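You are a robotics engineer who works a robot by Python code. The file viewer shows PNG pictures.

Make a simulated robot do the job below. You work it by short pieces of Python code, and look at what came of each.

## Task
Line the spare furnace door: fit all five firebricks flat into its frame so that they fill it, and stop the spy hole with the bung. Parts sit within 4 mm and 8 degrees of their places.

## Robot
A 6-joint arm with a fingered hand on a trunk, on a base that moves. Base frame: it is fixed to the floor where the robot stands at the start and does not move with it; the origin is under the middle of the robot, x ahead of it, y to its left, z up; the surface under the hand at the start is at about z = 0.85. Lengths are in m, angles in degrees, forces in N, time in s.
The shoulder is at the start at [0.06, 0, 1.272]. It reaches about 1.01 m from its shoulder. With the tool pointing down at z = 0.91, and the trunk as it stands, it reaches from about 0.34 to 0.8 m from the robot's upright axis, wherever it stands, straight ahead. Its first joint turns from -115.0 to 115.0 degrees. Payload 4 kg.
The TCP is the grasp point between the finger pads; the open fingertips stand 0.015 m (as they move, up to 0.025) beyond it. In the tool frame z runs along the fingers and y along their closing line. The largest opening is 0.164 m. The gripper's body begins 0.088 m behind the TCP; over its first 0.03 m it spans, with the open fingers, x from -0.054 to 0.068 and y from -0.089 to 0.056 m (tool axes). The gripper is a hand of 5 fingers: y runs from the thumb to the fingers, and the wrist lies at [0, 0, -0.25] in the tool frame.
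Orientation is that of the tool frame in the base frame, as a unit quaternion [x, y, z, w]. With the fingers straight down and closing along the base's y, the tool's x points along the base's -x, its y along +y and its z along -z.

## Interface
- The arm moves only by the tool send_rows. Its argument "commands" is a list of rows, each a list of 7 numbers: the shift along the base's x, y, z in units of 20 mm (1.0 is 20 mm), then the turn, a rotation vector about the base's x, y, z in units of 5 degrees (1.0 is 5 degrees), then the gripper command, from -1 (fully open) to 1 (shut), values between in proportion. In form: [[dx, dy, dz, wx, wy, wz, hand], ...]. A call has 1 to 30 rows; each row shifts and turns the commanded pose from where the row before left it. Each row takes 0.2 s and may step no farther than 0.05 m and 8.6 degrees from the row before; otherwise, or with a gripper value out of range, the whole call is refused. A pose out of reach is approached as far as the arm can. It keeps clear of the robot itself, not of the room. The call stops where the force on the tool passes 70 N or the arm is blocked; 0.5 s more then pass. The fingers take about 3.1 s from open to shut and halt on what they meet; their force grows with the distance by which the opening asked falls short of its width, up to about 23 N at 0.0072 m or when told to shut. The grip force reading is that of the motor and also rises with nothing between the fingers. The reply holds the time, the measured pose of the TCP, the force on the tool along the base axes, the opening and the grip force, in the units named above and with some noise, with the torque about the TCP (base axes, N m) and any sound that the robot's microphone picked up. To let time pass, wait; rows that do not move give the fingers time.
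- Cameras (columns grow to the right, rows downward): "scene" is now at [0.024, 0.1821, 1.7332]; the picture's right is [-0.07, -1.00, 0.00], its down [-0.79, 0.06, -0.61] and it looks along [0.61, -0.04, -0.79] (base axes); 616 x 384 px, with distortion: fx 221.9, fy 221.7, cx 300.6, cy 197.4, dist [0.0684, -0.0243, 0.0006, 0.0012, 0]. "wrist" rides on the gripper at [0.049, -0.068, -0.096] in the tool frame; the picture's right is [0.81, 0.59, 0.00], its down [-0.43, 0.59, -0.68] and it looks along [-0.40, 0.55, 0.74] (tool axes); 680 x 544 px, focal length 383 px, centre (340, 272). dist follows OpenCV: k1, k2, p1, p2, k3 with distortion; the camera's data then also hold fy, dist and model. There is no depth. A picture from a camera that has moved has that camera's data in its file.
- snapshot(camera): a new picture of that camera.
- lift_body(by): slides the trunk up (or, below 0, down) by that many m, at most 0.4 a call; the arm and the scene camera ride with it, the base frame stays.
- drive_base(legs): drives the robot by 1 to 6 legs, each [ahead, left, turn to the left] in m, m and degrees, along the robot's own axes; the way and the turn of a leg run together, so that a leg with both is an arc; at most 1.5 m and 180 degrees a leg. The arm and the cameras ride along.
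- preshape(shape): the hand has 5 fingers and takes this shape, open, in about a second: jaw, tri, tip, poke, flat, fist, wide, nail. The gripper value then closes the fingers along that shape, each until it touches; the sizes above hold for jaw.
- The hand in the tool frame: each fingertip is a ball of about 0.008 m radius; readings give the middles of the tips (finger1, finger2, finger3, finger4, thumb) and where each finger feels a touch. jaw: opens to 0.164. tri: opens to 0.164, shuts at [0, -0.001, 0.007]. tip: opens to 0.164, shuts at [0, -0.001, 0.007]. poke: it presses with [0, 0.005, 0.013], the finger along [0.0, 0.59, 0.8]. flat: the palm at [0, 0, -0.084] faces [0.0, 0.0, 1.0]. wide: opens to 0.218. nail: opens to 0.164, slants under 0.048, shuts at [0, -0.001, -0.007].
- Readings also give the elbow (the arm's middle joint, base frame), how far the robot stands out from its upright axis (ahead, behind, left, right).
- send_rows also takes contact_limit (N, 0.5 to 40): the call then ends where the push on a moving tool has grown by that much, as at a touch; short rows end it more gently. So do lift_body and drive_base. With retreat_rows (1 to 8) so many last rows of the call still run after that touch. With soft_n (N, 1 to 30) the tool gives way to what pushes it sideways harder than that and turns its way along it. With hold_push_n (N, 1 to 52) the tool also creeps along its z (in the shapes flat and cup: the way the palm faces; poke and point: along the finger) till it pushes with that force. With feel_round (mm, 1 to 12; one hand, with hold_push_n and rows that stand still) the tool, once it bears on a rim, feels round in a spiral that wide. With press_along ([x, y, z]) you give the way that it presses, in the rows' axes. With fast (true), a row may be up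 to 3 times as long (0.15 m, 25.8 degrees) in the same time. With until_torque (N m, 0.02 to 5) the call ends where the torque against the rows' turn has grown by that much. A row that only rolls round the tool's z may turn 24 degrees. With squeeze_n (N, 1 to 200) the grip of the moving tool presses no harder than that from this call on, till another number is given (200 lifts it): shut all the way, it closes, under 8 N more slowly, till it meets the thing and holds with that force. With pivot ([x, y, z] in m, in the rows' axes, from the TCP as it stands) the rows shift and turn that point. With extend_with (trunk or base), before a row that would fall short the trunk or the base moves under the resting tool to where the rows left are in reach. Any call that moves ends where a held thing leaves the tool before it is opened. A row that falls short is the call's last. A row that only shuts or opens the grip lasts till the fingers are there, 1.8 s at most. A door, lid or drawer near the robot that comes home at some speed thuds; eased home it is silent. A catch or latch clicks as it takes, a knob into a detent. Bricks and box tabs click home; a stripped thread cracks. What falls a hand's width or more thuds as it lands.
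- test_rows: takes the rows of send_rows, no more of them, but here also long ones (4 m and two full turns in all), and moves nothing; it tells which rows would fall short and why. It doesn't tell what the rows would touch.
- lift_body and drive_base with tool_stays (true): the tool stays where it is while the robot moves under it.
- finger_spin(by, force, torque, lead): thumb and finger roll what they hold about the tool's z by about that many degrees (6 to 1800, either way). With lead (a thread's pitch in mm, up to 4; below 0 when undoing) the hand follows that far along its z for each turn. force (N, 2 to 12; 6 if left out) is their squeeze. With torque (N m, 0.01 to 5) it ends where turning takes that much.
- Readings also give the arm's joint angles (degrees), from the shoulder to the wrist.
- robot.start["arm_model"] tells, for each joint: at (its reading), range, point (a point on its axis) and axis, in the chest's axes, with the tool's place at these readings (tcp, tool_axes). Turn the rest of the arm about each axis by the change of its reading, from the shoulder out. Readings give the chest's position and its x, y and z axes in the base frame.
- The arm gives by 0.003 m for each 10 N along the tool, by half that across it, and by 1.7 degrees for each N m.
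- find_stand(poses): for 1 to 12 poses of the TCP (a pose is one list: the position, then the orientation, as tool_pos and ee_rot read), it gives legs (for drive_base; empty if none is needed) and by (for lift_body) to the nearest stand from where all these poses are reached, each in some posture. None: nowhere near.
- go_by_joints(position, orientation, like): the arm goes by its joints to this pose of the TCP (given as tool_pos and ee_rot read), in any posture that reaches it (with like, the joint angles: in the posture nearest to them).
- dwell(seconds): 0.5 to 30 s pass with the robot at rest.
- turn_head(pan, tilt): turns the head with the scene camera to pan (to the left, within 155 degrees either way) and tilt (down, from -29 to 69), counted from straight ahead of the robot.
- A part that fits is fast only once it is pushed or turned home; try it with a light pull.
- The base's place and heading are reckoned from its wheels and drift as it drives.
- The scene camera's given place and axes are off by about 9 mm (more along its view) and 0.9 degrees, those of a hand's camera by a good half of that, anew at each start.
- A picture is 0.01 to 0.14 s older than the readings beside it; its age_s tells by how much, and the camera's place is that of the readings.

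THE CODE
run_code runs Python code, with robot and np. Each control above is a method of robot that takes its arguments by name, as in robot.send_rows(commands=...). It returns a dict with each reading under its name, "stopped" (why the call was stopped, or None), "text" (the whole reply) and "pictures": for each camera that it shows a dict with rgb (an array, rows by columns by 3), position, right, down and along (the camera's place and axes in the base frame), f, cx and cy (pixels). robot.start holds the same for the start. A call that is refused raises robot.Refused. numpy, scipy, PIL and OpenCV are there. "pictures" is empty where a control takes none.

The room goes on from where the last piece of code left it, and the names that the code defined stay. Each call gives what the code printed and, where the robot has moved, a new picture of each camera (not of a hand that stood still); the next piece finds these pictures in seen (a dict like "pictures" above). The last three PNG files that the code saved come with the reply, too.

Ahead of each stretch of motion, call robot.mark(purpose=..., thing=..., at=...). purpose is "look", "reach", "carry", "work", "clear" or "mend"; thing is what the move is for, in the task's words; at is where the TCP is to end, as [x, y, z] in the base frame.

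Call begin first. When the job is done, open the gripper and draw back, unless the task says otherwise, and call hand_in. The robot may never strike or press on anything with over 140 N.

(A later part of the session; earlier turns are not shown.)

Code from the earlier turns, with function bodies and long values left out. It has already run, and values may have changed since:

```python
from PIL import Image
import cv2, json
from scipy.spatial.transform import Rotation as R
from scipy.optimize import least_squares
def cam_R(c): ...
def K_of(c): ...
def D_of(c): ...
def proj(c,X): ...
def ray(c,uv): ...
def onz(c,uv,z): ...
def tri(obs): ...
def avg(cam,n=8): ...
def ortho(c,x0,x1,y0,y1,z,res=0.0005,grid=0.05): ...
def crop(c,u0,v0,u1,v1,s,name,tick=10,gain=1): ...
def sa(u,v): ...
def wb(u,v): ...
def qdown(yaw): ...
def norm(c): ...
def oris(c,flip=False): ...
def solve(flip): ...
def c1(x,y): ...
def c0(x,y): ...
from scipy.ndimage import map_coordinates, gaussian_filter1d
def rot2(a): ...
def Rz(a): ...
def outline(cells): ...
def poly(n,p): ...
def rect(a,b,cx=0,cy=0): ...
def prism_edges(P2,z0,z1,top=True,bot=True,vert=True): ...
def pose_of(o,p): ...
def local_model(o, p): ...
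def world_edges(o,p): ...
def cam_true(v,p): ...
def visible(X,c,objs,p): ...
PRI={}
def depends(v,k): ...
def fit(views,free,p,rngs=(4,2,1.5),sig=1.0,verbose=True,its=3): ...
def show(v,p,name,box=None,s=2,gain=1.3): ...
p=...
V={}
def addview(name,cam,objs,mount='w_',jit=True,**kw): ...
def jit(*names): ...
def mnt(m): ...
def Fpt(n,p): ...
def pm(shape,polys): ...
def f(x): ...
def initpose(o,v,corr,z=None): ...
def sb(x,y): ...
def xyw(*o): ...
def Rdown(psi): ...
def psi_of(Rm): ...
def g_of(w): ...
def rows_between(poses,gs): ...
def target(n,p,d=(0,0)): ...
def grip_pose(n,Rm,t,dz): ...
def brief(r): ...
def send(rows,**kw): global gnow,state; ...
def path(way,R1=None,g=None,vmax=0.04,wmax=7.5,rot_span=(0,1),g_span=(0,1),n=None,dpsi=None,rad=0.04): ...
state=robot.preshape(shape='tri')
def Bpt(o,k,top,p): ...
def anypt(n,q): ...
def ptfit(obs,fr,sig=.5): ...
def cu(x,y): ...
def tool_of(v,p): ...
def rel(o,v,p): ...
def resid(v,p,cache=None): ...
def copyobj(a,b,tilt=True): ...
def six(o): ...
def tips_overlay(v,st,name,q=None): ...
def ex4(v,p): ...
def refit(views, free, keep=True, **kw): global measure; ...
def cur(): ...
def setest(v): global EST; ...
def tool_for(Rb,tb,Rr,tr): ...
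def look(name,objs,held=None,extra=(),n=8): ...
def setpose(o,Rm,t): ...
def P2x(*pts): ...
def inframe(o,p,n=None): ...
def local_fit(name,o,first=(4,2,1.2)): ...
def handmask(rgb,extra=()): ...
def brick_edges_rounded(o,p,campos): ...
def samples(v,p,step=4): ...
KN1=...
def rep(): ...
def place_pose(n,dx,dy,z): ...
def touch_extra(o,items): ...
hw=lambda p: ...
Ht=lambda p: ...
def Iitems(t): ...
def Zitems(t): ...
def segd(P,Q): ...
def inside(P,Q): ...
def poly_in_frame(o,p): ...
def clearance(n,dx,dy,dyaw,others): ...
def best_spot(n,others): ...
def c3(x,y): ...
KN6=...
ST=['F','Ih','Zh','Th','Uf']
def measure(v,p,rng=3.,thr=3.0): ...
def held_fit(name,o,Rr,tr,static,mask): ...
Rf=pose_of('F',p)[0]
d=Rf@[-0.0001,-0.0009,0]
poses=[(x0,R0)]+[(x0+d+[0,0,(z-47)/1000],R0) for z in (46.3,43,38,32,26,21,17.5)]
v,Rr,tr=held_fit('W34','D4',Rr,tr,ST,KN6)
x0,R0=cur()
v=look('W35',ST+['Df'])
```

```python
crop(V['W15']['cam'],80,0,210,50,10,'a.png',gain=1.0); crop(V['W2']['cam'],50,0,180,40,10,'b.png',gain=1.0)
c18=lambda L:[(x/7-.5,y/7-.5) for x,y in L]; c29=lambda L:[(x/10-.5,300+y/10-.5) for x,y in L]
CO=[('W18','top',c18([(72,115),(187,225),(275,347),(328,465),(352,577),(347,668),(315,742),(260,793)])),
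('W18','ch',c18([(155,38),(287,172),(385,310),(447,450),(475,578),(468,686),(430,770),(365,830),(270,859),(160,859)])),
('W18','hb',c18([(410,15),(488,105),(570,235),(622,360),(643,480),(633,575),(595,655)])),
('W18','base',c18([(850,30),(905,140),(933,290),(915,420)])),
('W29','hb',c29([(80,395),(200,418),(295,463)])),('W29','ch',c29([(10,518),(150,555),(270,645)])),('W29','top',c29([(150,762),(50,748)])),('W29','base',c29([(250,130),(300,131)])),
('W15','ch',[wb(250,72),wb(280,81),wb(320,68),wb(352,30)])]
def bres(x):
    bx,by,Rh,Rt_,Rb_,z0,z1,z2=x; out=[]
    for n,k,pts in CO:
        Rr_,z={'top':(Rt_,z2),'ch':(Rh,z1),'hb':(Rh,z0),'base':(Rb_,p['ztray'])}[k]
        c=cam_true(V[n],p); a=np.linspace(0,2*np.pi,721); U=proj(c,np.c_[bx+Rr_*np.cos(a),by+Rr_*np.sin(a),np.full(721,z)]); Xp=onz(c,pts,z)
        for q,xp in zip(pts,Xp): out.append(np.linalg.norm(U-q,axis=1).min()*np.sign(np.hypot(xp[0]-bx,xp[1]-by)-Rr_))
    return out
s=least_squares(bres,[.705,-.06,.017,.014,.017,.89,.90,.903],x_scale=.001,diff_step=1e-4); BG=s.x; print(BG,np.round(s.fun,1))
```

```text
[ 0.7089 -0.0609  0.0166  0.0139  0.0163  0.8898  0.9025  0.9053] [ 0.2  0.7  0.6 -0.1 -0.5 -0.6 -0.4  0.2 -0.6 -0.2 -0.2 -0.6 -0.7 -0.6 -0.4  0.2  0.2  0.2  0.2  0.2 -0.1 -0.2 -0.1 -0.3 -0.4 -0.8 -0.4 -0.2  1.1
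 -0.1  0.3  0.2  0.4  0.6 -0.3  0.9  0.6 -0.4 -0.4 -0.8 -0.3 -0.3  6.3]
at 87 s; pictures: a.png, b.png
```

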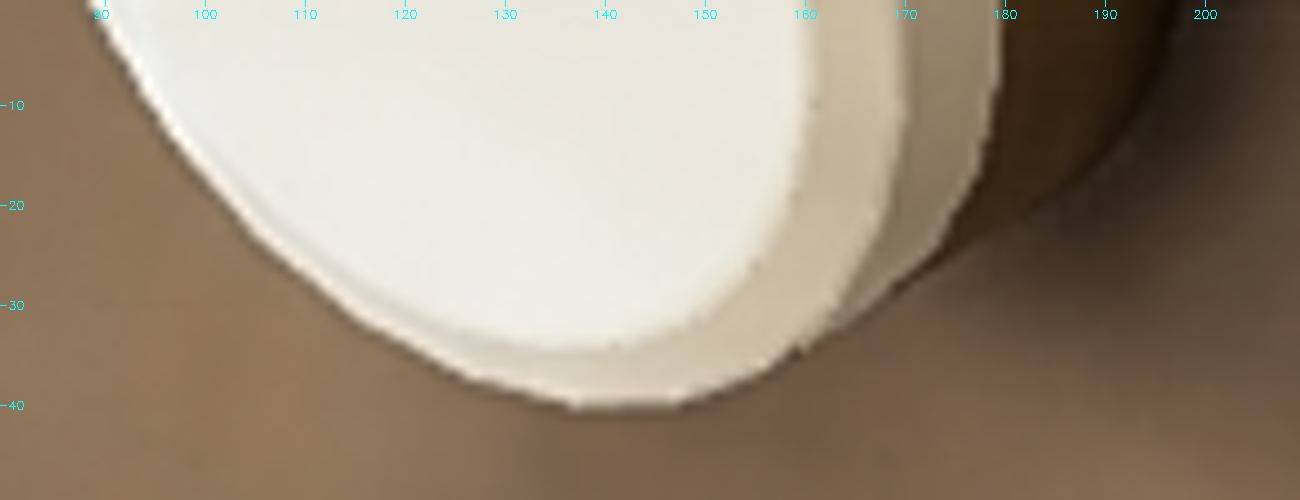

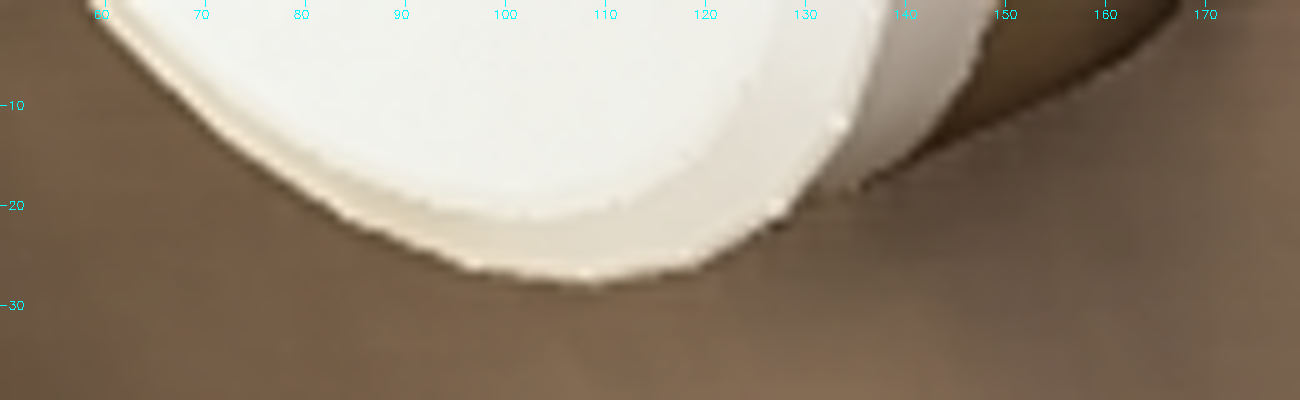

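```python
CO[-1]=('W15','ch',[(80+x/10-.5,y/10-.5) for x,y in [(905,100),(890,215),(845,305),(800,352),(690,403),(570,403),(465,372),(350,305),(250,230)]])
CO+=[('W15','top',[(80+x/10-.5,y/10-.5) for x,y in [(810,105),(795,195),(757,268),(695,325),(615,347)]]),('W15','hb',[(80+x/10-.5,y/10-.5) for x,y in [(1002,50),(985,160),(940,243)]]),
('W2','ch',[(50+x/10-.5,y/10-.5) for x,y in [(845,122),(785,210),(700,265),(590,282),(470,267),(345,217),(220,130)]]),('W2','hb',[(50+x/10-.5,y/10-.5) for x,y in [(975,75),(935,130)]])]
s=least_squares(bres,BG,x_scale=.001,diff_step=1e-4); BG=s.x; print(BG,np.abs(s.fun).max())
x0,R0=cur(); psB=psi_of(R0); XB=np.array([BG[0],BG[1],BG[5]+0.0085+0.0058]); print(XB)
robot.mark(purpose="reach", thing="bung", at=[float(q) for q in XB])
r=send(path([x0+[0,0,0.07],XB+[0,0,0.07]],Rdown(psB),g=g_of(0.068),g_span=(.3,.9),rad=0.05))
v=look('W36',[])
def circ(c,cen,Rr_,axisR=np.eye(3),n=48):
    a=np.linspace(0,2*np.pi,n,endpoint=False); return proj(c,np.array(cen)+np.c_[Rr_*np.cos(a),Rr_*np.sin(a),0*a]@axisR.T)
def draw(v,L,name,box,s,gain=1.):
    u0,v0,u1,v1=box; im=cv2.resize(v['cam']['rgb'][v0:v1,u0:u1],None,fx=s,fy=s,interpolation=cv2.INTER_CUBIC); im=np.clip(im*float(gain),0,255).astype(np.uint8)
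    for U in L:
        for q in U: cv2.circle(im,(int(((q[0]-u0+.5)*s-.5)*16),int(((q[1]-v0+.5)*s-.5)*16)),20,(255,0,0),-1,cv2.LINE_AA,4)
    Image.fromarray(im).save(name)
def bung_circles(c,B): return [circ(c,[B[0],B[1],z],r_) for r_,z in ((B[3],B[7]),(B[2],B[6]),(B[2],B[5]),(B[4],p['ztray']))]
draw(v,bung_circles(cam_true(v,p),BG),'a.png',(260,80,420,240),7)
```

```text
[ 0.7086 -0.0612  0.0168  0.0143  0.0167  0.8894  0.9021  0.9052] 1.401233323637691
[ 0.7086 -0.0612  0.9037]
stopped=None clock=91.2 tool_pos=[0.7069, -0.0595, 0.9737] ft_force=[-0.2, 0.2, 0.7] ft_torque=[-0.02, 0.0, 0.0] grip_width=0.0653 grasp_force=0.2 psi=-162.98 tilt [-0.29  0.42]
    fingertips: [[0.1082, -0.0355, -0.0059], [0.0254, 0.0341, 0.0068], [-0.0237, 0.034, 0.0071], [-0.112, -0.0368, -0.0113], [0.0006, -0.0421, 0.0071]]
    joint angles: [31.0, 41.7, 0.0, 98.3, 0.3, 40.3, 56.1]
    joints allow a turn about the tool's z of: [110.0, -230.0]
at 91 s; pictures: scene, wrist, a.png
```

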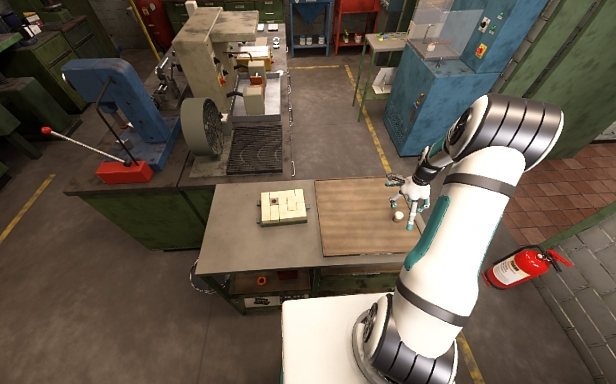

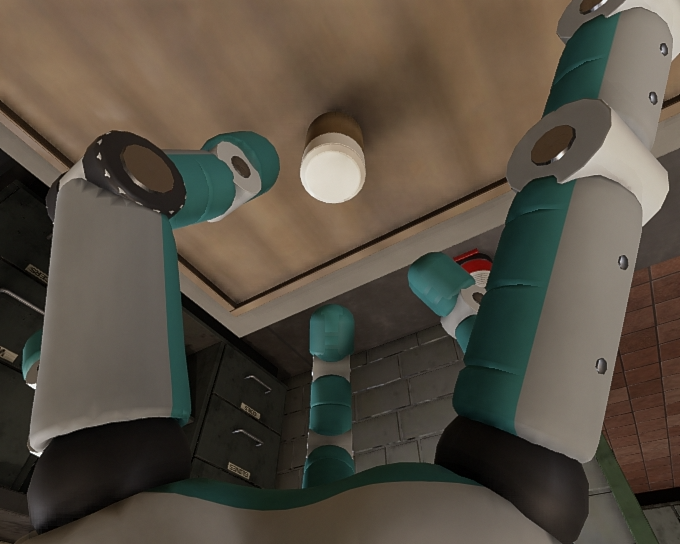

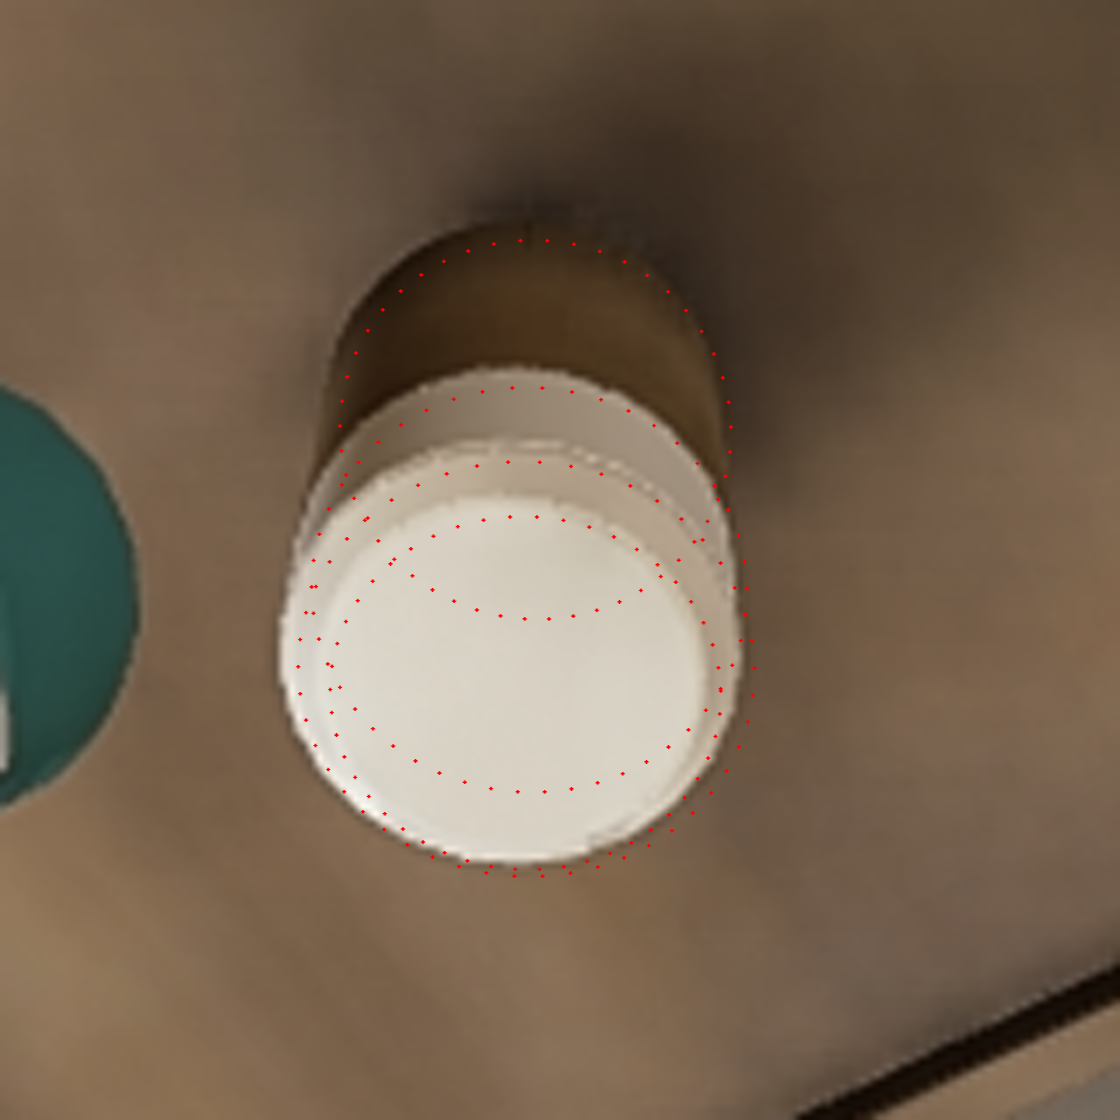

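```python
c7=lambda L:[(260+x/7-.5,80+y/7-.5) for x,y in L]
CO_old=CO
CO=[('W36','ch',c7([(280,650),(742,650),(510,440),(340,790),(680,790),(400,470),(620,465)])),('W36','hb',c7([(515,366),(400,395),(640,402)])),('W36','top',c7([(505,495),(705,675),(420,515)])),('W36','base',c7([(530,219),(410,255)]))]
s=least_squares(lambda x:bres([x[0],x[1],x[2],x[2]-.0026,x[2],*BG[5:]]),BG[:3],x_scale=.001,diff_step=1e-4); print(s.x,np.round(s.fun,1))
B2=np.array([*s.x,s.x[2]-.0026,s.x[2],*BG[5:]]); setest('W36'); XB=np.array([B2[0],B2[1],BG[5]+0.0085+0.0058]); print(XB,cur()[0])
r=send(path([XB+[0,0,0.03],XB],Rdown(psB),g=g_of(0.060),vmax=0.018,rot_span=(0,.6)))
v=look('W37',[]); draw(v,bung_circles(cam_true(v,p),B2),'a.png',(230,130,450,350),5)
```

```text
[ 0.708  -0.0594  0.0169] [ 0.2  0.2  0.2  0.3 -0.5 -0.6  0.3  0.1  0.1  0.4  0.1 -0.2 -0.1  0.1 -0.3]
[ 0.708  -0.0594  0.9037] [ 0.7096 -0.0583  0.9742]
stopped=None clock=92.7 tool_pos=[0.7061, -0.0598, 0.9019] ft_force=[0.3, 0.3, -0.7] ft_torque=[0.01, -0.01, -0.01] grip_width=0.0599 grasp_force=0.1 psi=-162.86 tilt [ 0.13 -0.1 ]
    fingertips: [[0.1127, -0.0374, -0.0105], [0.0227, 0.0302, 0.0075], [-0.0221, 0.0308, 0.0065], [-0.1131, -0.0375, -0.0118], [-0.0002, -0.0368, 0.0064]]
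    joint angles: [31.0, 49.6, 0.0, 96.9, 0.0, 33.1, 56.4]
    joints allow a turn about the tool's z of: [110.0, -230.0]
at 93 s; pictures: scene, wrist, a.png
```

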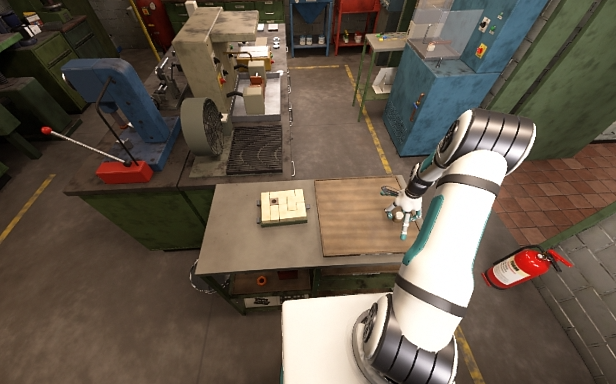

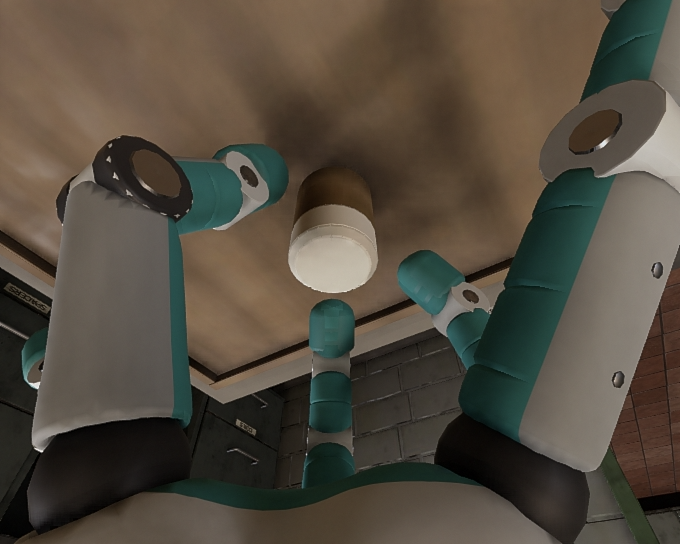

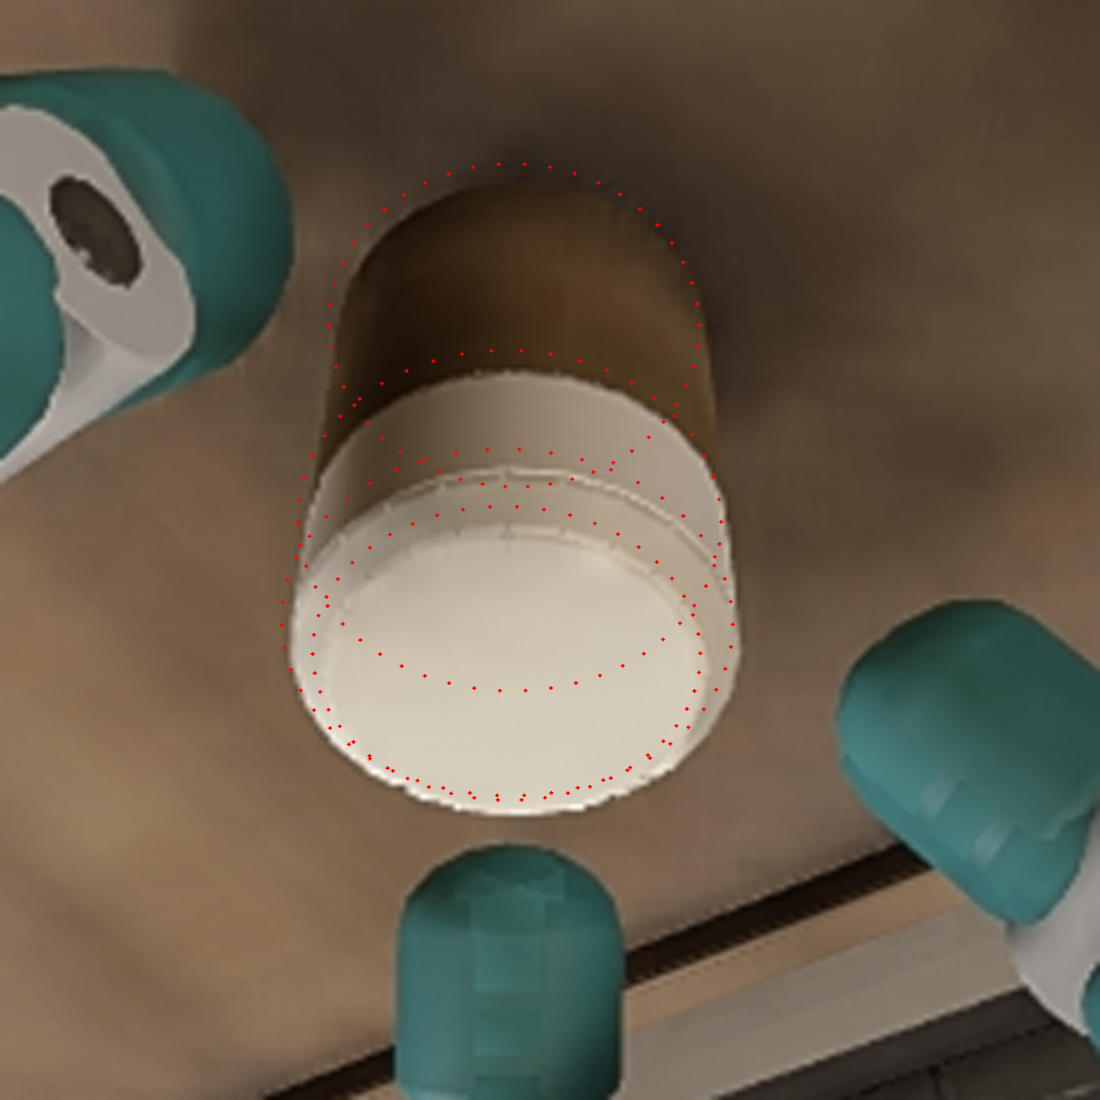

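```python
c5=lambda L:[(230+x/5-.5,130+y/5-.5) for x,y in L]
CO=[('W37','ch',c5([(290,650),(741,650),(510,469),(400,490),(620,488),(350,755),(680,757)])),('W37','hb',c5([(515,372),(400,395),(640,402)])),('W37','top',c5([(508,528),(707,675),(600,538),(515,814)])),('W37','base',c5([(520,183),(410,212)]))]
zt=p['ztray']
def f(x):
    p['ztray']=zt+x[2]
    try: return bres([x[0],x[1],B2[2],B2[3],B2[4],*(B2[5:]+x[2])])+[x[2]/.0015*.4]
    finally: p['ztray']=zt
s=least_squares(f,[B2[0],B2[1],1e-4],x_scale=.001,diff_step=None,jac='3-point'); print(s.x,np.round(s.fun,1))
xt,Rt=tool_of(v,p); print('head underside in tool',Rt.T@(np.array([s.x[0],s.x[1],B2[5]+s.x[2]])-xt))
```

```text
[ 0.7081 -0.061   0.0002] [ 0.3  0.3 -0.2  0.3  0.2  0.2 -0.  -0.6  0.3 -0.2 -0.5 -0.1  0.6 -0.3 -0.4  0.1  0.1]
head underside in tool [0.0003 0.0004 0.0149]
at 93 s; pictures: none, as the robot has not moved
```

```python
r=send([[0,0,-0.04,0,0,0,g_of(0.046)],[0,0,0,0,0,0,1.0],[0,0,0,0,0,0,1.0]],squeeze_n=16)
v=look('W38',[]); crop(v['cam'],230,130,450,350,4,'a.png',tick=20)
if state['grasp_force']>10:
    Rf,tf=pose_of('F',p); HOLE=tf+Rf@[p['Sx'],p['Sy'],p['Sh']]; print(HOLE)
    robot.mark(purpose="carry", thing="bung", at=[float(q) for q in HOLE+[0,0,.016]])
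    r=send([[0,0,d/20,0,0,0,1.0] for d in (3,6,9,12,12)],contact_limit=8)
    v=look('W39',[]); crop(v['cam'],230,80,450,350,4,'b.png',tick=20)
```

```text
stopped=None clock=95.2 tool_pos=[0.7052, -0.0623, 0.9013] ft_force=[0.5, -2.1, 0.1] ft_torque=[-0.02, 0.03, 0.0] grip_width=0.0301 grasp_force=16.6 psi=-162.86 tilt [ 0.13 -0.1 ]
    mean force: [0.78, -1.62, 0.07]
    fingertips: [[0.1009, -0.0328, -0.0002], [0.0132, 0.0179, 0.0054], [-0.0129, 0.017, 0.0051], [-0.1007, -0.0328, -0.0012], [0.0005, -0.0227, 0.0069]]
    touch: [-, [0.0102, 0.0128, 0.0057], [-0.0099, 0.0133, 0.0058], -, [0.0013, -0.017, 0.0054]]
    joint angles: [31.0, 49.8, 0.0, 96.9, -0.1, 32.9, 56.4]
    joints allow a turn about the tool's z of: [110.0, -230.0]
[0.689  0.4947 0.9009]
stopped=None clock=97.4 tool_pos=[0.706, -0.061, 0.945] ft_force=[0.8, 0.0, -0.1] ft_torque=[0.0, 0.02, 0.01] grip_width=0.0301 grasp_force=16.4 psi=-162.86 tilt [ 0.13 -0.1 ]
    fingertips: [[0.1001, -0.0331, 0.0003], [0.0132, 0.0179, 0.0054], [-0.0129, 0.017, 0.0051], [-0.091, -0.0303, 0.0045], [0.0005, -0.0227, 0.0069]]
    touch: [-, [0.0101, 0.0128, 0.006], [-0.0084, 0.0125, 0.006], -, [0.0013, -0.0169, 0.0064]]
    joint angles: [31.0, 44.7, 0.0, 98.5, 0.0, 36.5, 56.3]
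    joints allow a turn about the tool's z of: [110.0, -230.0]
at 97 s; pictures: scene, wrist, a.png, b.png
```

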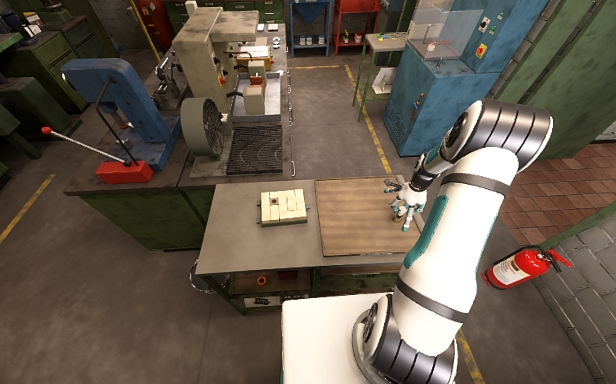

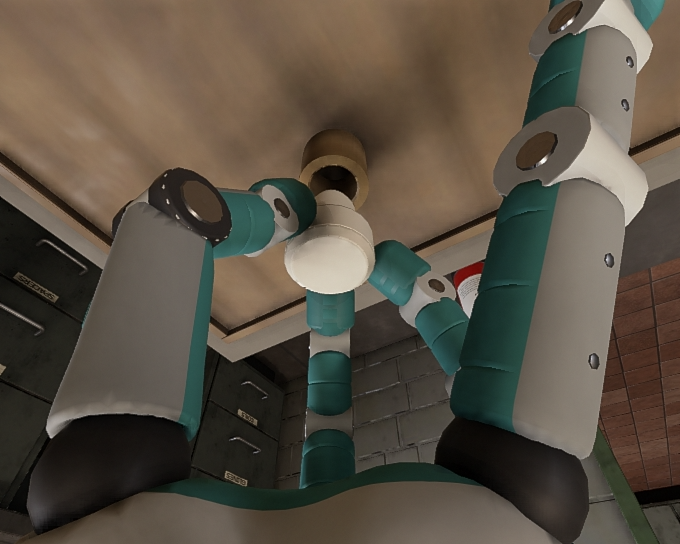

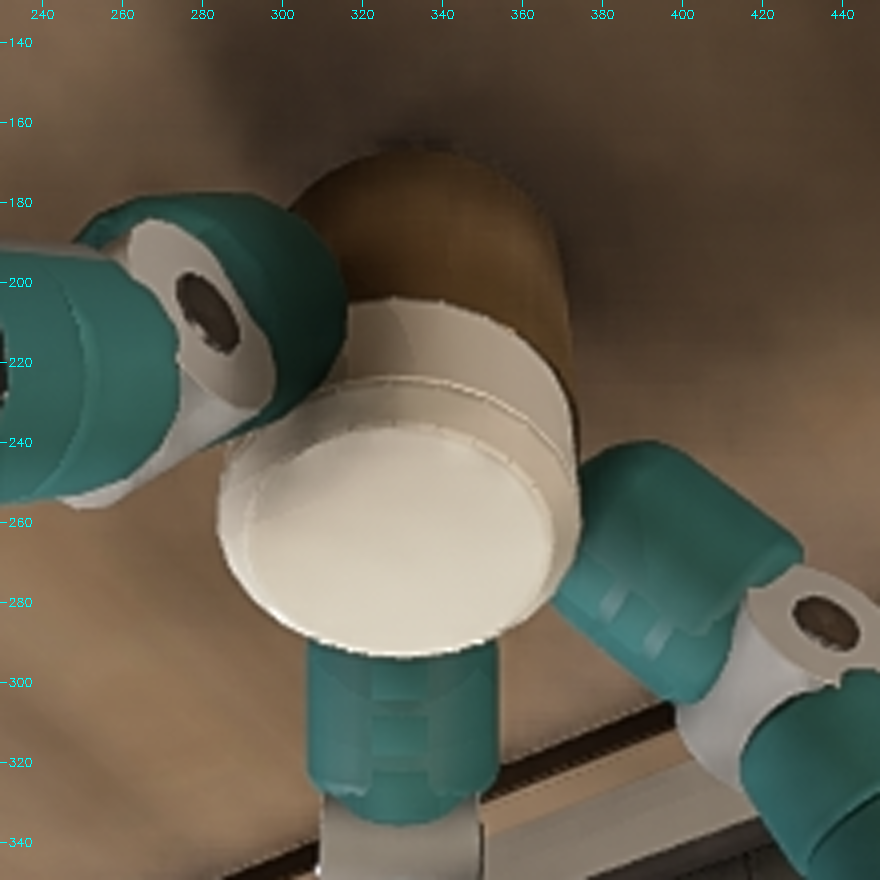

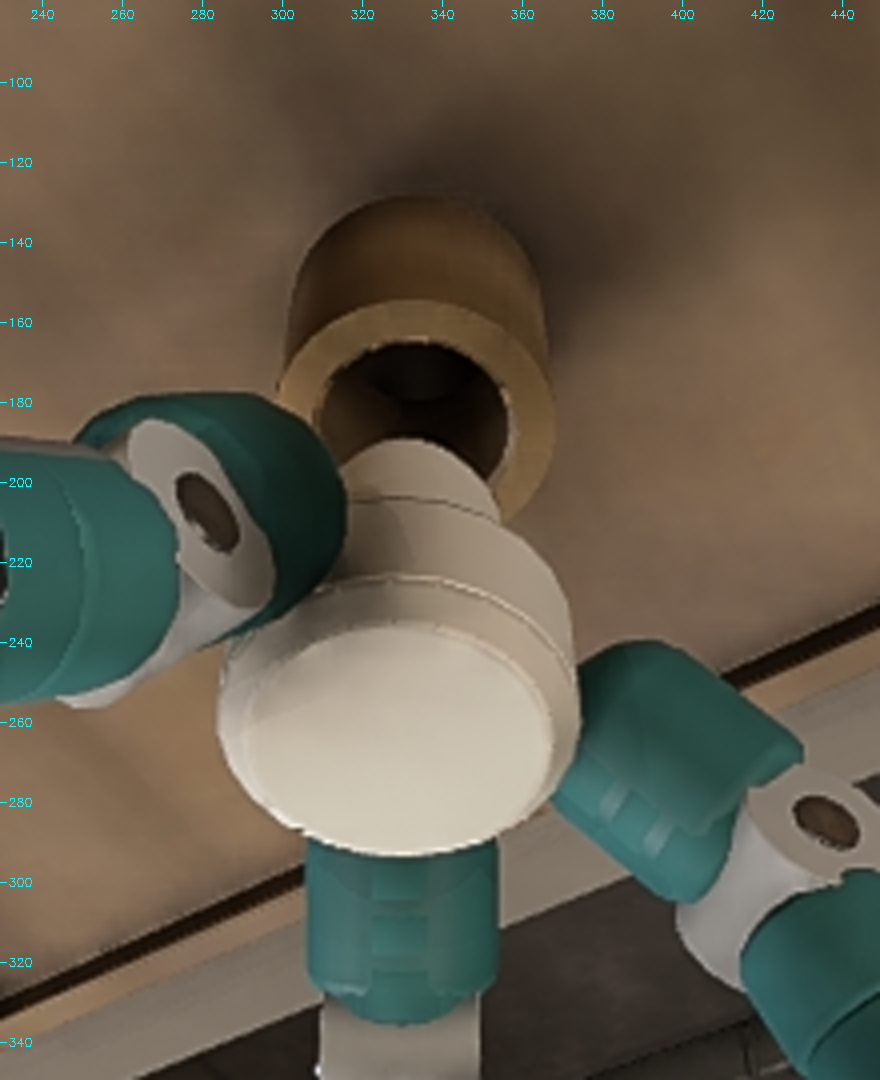

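```python
v=V['W39']
def circle_meas(v,c,cen,Rr_,Rm,rng=2.,arc=None):
    im=v['cam']['rgb'].astype(np.float32); a=np.linspace(0,2*np.pi,90,endpoint=False)
    U=proj(c,cen+np.c_[Rr_*np.cos(a),Rr_*np.sin(a),0*a]@Rm.T); d=np.roll(U,-1,0)-np.roll(U,1,0); d/=np.linalg.norm(d,axis=1)[:,None]; n=np.c_[-d[:,1],d[:,0]]
    s=np.arange(-rng-2,rng+2.01,.1); q=U[:,None]+n[:,None]*s[None,:,None]
    pr=np.stack([map_coordinates(im[...,k],[q[...,1],q[...,0]],order=1,mode='nearest') for k in range(3)],-1)
    g=np.linalg.norm(gaussian_filter1d(pr,6,axis=1,order=1),axis=2)*(np.abs(s)<=rng); k=g.argmax(1); M=U+n*s[k][:,None]
    ok=(g.max(1)*10>4)&(np.abs(s[k])<rng-.15)
    if arc: ok&=arc(U)
    return M[ok]
c4=lambda L:np.array([(230+x/4-.5,80+y/4-.5) for x,y in L])
BP={'ch':c4([(218,725),(581,720),(400,577),(480,593),(320,594),(250,795),(530,818),(545,645)]),'top':c4([(400,624),(554,740),(405,856),(480,644),(320,643)]),'hb':c4([(400,497),(480,517),(550,580),(355,501)]),'tip':c4([(410,438),(360,453),(460,456),(488,487),(345,468)])}
Rh=B2[2]; hh=B2[6]-B2[5]; ht=B2[7]-B2[5]
def bung_model(x):  # in tool frame: underside centre, tilt, shank r, length
    Rm=R.from_rotvec([x[3],x[4],0],degrees=True).as_matrix(); o=np.array(x[:3]); z=Rm[:,2]
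    return Rm,{'top':(o-z*ht,B2[3]),'ch':(o-z*hh,Rh),'hb':(o,Rh),'tip':(o+z*x[6],x[5])}
def cdist(c,cen,Rr_,Rm,pts):
    U=circ(c,cen,Rr_,Rm,1440); ctr=U.mean(0); k=np.linalg.norm(U[None]-pts[:,None],axis=2).argmin(1); d=np.roll(U,-1,0)-np.roll(U,1,0); d/=np.linalg.norm(d,axis=1)[:,None]
    return (pts-U[k])[:,0]*d[k,1]-(pts-U[k])[:,1]*d[k,0]
def fit_bung(v,BP,x0):
    c=cam_true(v,p); xt,Rt=tool_of(v,p)
    def f(x):
        Rm,M=bung_model(x); return np.r_[np.concatenate([cdist(c,xt+Rt@M[k][0],M[k][1],Rt@Rm,BP[k]) for k in BP])/.4,x[3]/1.5,x[4]/1.5,(x[2]-.0141)/.001,(x[5]-.0105)/.001]
    s=least_squares(f,x0,x_scale=[.001]*3+[1,1,.001,.001],jac='3-point'); print(s.x,np.round(s.fun,1)); return s.x
xb=fit_bung(v,BP,[0,0,.014,0,0,.0105,.024]); Rm,M=bung_model(xb); print('tip in tool',M['tip'])
c=cam_true(v,p); xt,Rt=tool_of(v,p); draw(v,[circ(c,xt+Rt@M[k][0],M[k][1],Rt@Rm) for k in M],'b.png',(270,150,400,310),8)
setest('W39'); x0,R0=cur()
XH=HOLE-R0@M['tip'][0]; print(XH)
r=send(path([x0+[0,0,.03],[XH[0],XH[1],x0[2]+.03],XH+[0,0,.008]],R0,vmax=0.04,rad=0.02)+[[0,0,0,0,0,0,1.]])
v=look('W40',ST+['Df']); show(v,p,'a.png',(150,0,560,380),3,1.1)
```

```text
[-0.0004 -0.0005  0.0137 -0.6612  0.2276  0.0092  0.0243] [ 0.3  0.9  1.3  1.5 -1.7  1.   1.4 -2.4  0.7  0.8 -2.   0.4 -2.3  1.6 -0.6 -3.2  1.9  0.9 -0.1 -0.4  0.7 -1.2 -0.4  0.2 -0.4 -1.3]
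tip in tool (array([-0.0003, -0.0002,  0.038 ]), np.float64(0.009173866576555346))
[0.6892 0.4946 0.9389]
stopped=None clock=102.1 tool_pos=[0.687, 0.4932, 0.9441] ft_force=[-0.6, -0.8, -1.2] ft_torque=[-0.02, -0.04, 0.01] grip_width=0.0302 grasp_force=15.8 psi=-162.87 tilt [ 0.24 -0.08]
    fingertips: [[0.1001, -0.0331, 0.0003], [0.0132, 0.0179, 0.0054], [-0.012, 0.0176, 0.0059], [-0.091, -0.0303, 0.0045], [0.0005, -0.0227, 0.0069]]
    touch: [-, [0.01, 0.0125, 0.0057], [-0.0087, 0.0122, 0.0058], -, [0.0011, -0.0174, 0.0052]]
    joint angles: [-23.5, 56.2, 0.0, 75.2, -0.3, 48.4, 111.1]
    joints allow a turn about the tool's z of: [60.0, -280.0]
at 102 s; pictures: scene, wrist, b.png, a.png
```

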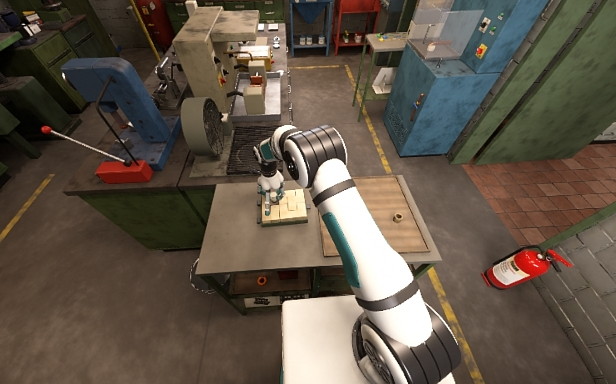

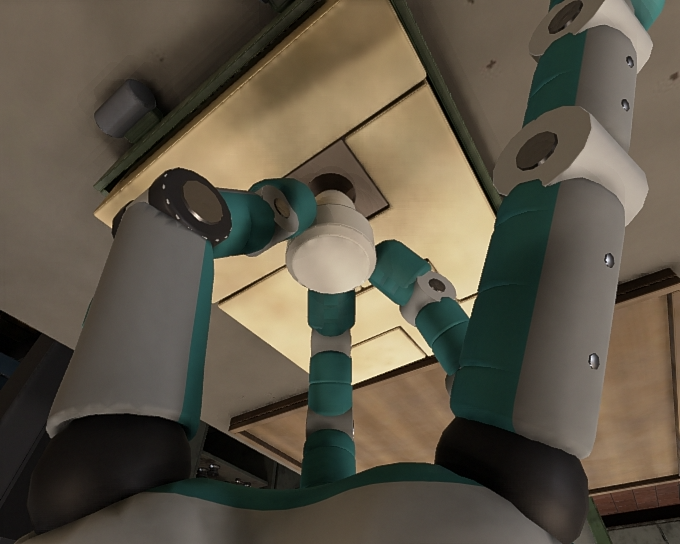

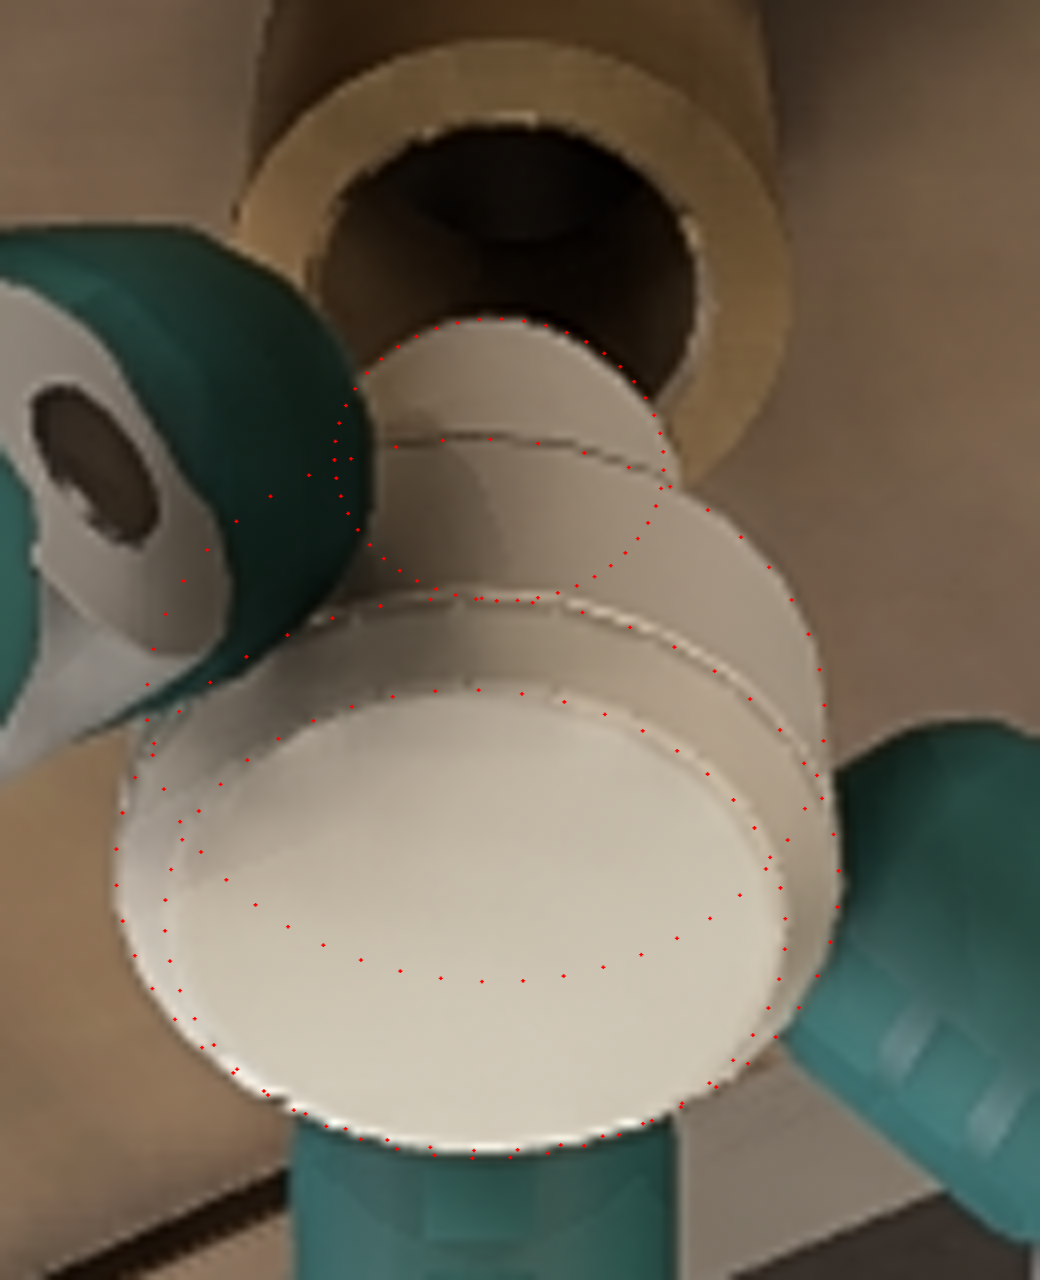

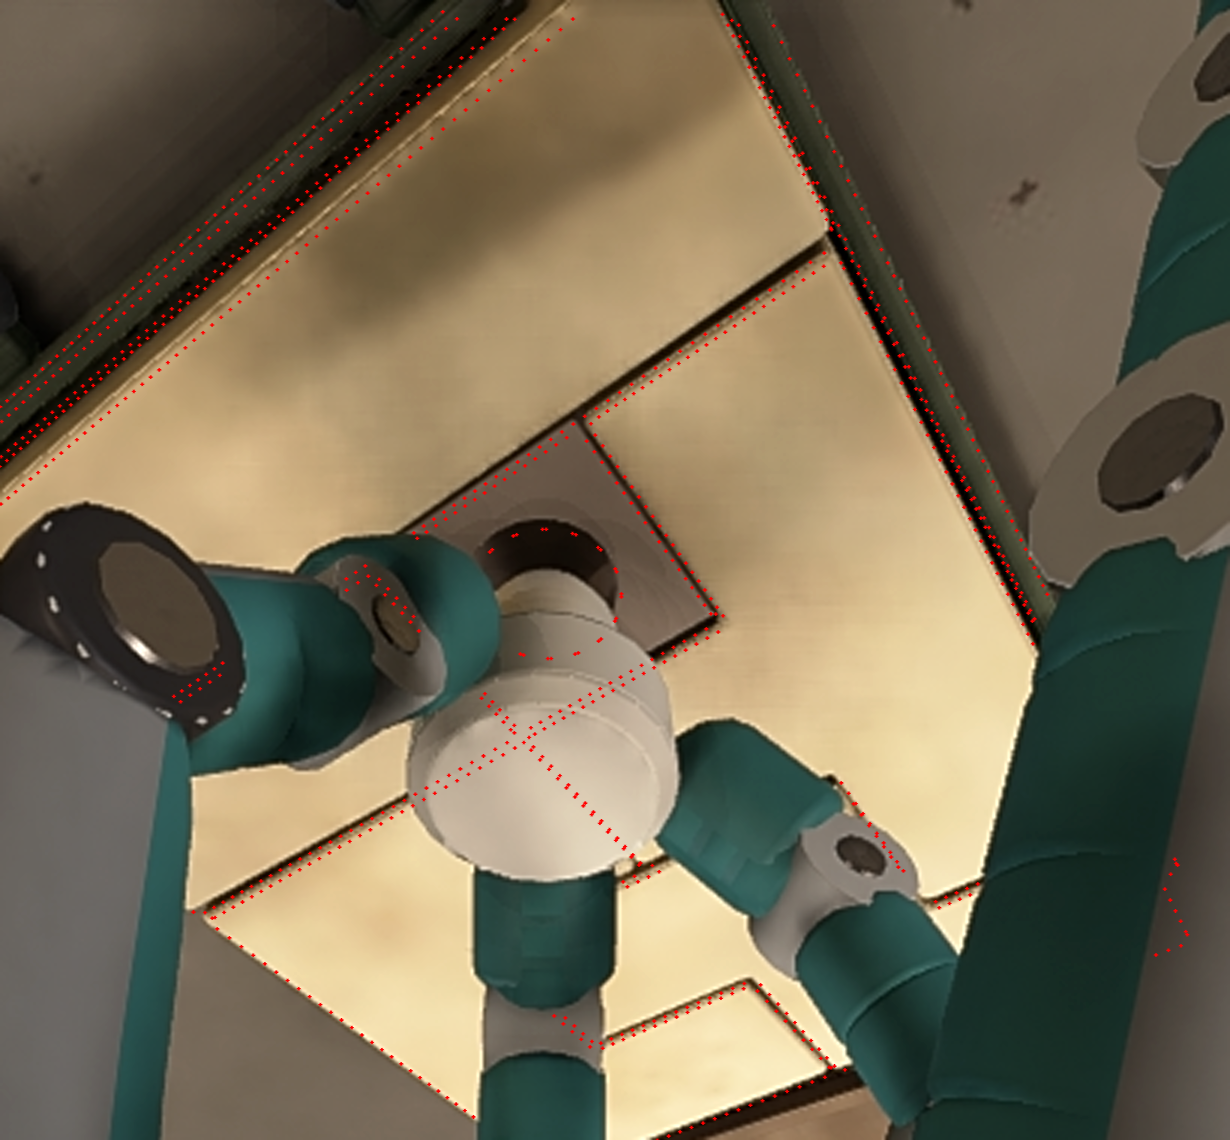

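```python
c3b=lambda x,y: np.array([150+x/3-.5,y/3-.5])
KN7=KN1+[[(282,262),(290,225),(315,186),(345,186),(375,225),(380,265),(355,298),(305,298)],P2x((220,440),(320,335),(370,330),(465,410),(440,490)),P2x((495,375),(545,365),(600,460),(490,515)),P2x((800,600),(835,535),(890,535),(920,600),(830,660)),[(305,325),(355,325),(355,360),(305,360)],[(470,250),(640,250),(640,420),(450,420)]]
v['mask']=handmask(v['cam']['rgb'],KN7); v['pol']=ST[1:]+['Df']
for a in 'xyz': PRI['W40.t'+a]=(0,.0015)
ptfit([('W40',('st',1,1),c3b(575,421)),('W40',('st',1,-1),c3b(716,616))],jit('W40'))
fit([v],jit('W40'),p,rngs=(2.5,1.5),sig=.5,verbose=2)
fit([v],jit('W40')+xyw('Df'),p,rngs=(2,1.5),sig=.5,verbose=False); print(inframe('Df',p))
setest('W40'); x0,R0=cur(); Rf,tf=pose_of('F',p)
for k in ('tip','hb'): print(k,(Rf.T@(x0+R0@M[k][0]-HOLE)*1000).round(2))
show(v,p,'a.png',(150,0,560,380),3,1.1)
c=cam_true(v,p); draw(v,[circ(c,x0+R0@M[k][0],M[k][1],R0@Rm) for k in M]+[circ(c,HOLE,p['Sr'])],'b.png',(270,150,400,310),8)
```

```text
{'W40.tx': 0.0, 'W40.ty': -0.0013, 'W40.tz': 0.0, 'W40.rx': -0.0089, 'W40.ry': 0.0001, 'W40.rz': -0.0053} 0.8
W40.tx=-0.0001(0.0001)  W40.ty=-0.0018(0.0001)  W40.tz=0.0002(0.0001)  W40.rx=0.0868(0.0286)  W40.ry=-0.1392(0.0366)  W40.rz=0.0199(0.0178)
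W40 n=720 med=0.23
(array([-0.02, -1.41,  0.  ]), array([ 0. ,  0. , -0.8]))
tip [-0.03 -1.63  7.88]
hb [-0.28 -1.3  32.19]
at 102 s; pictures: a.png, b.png
```

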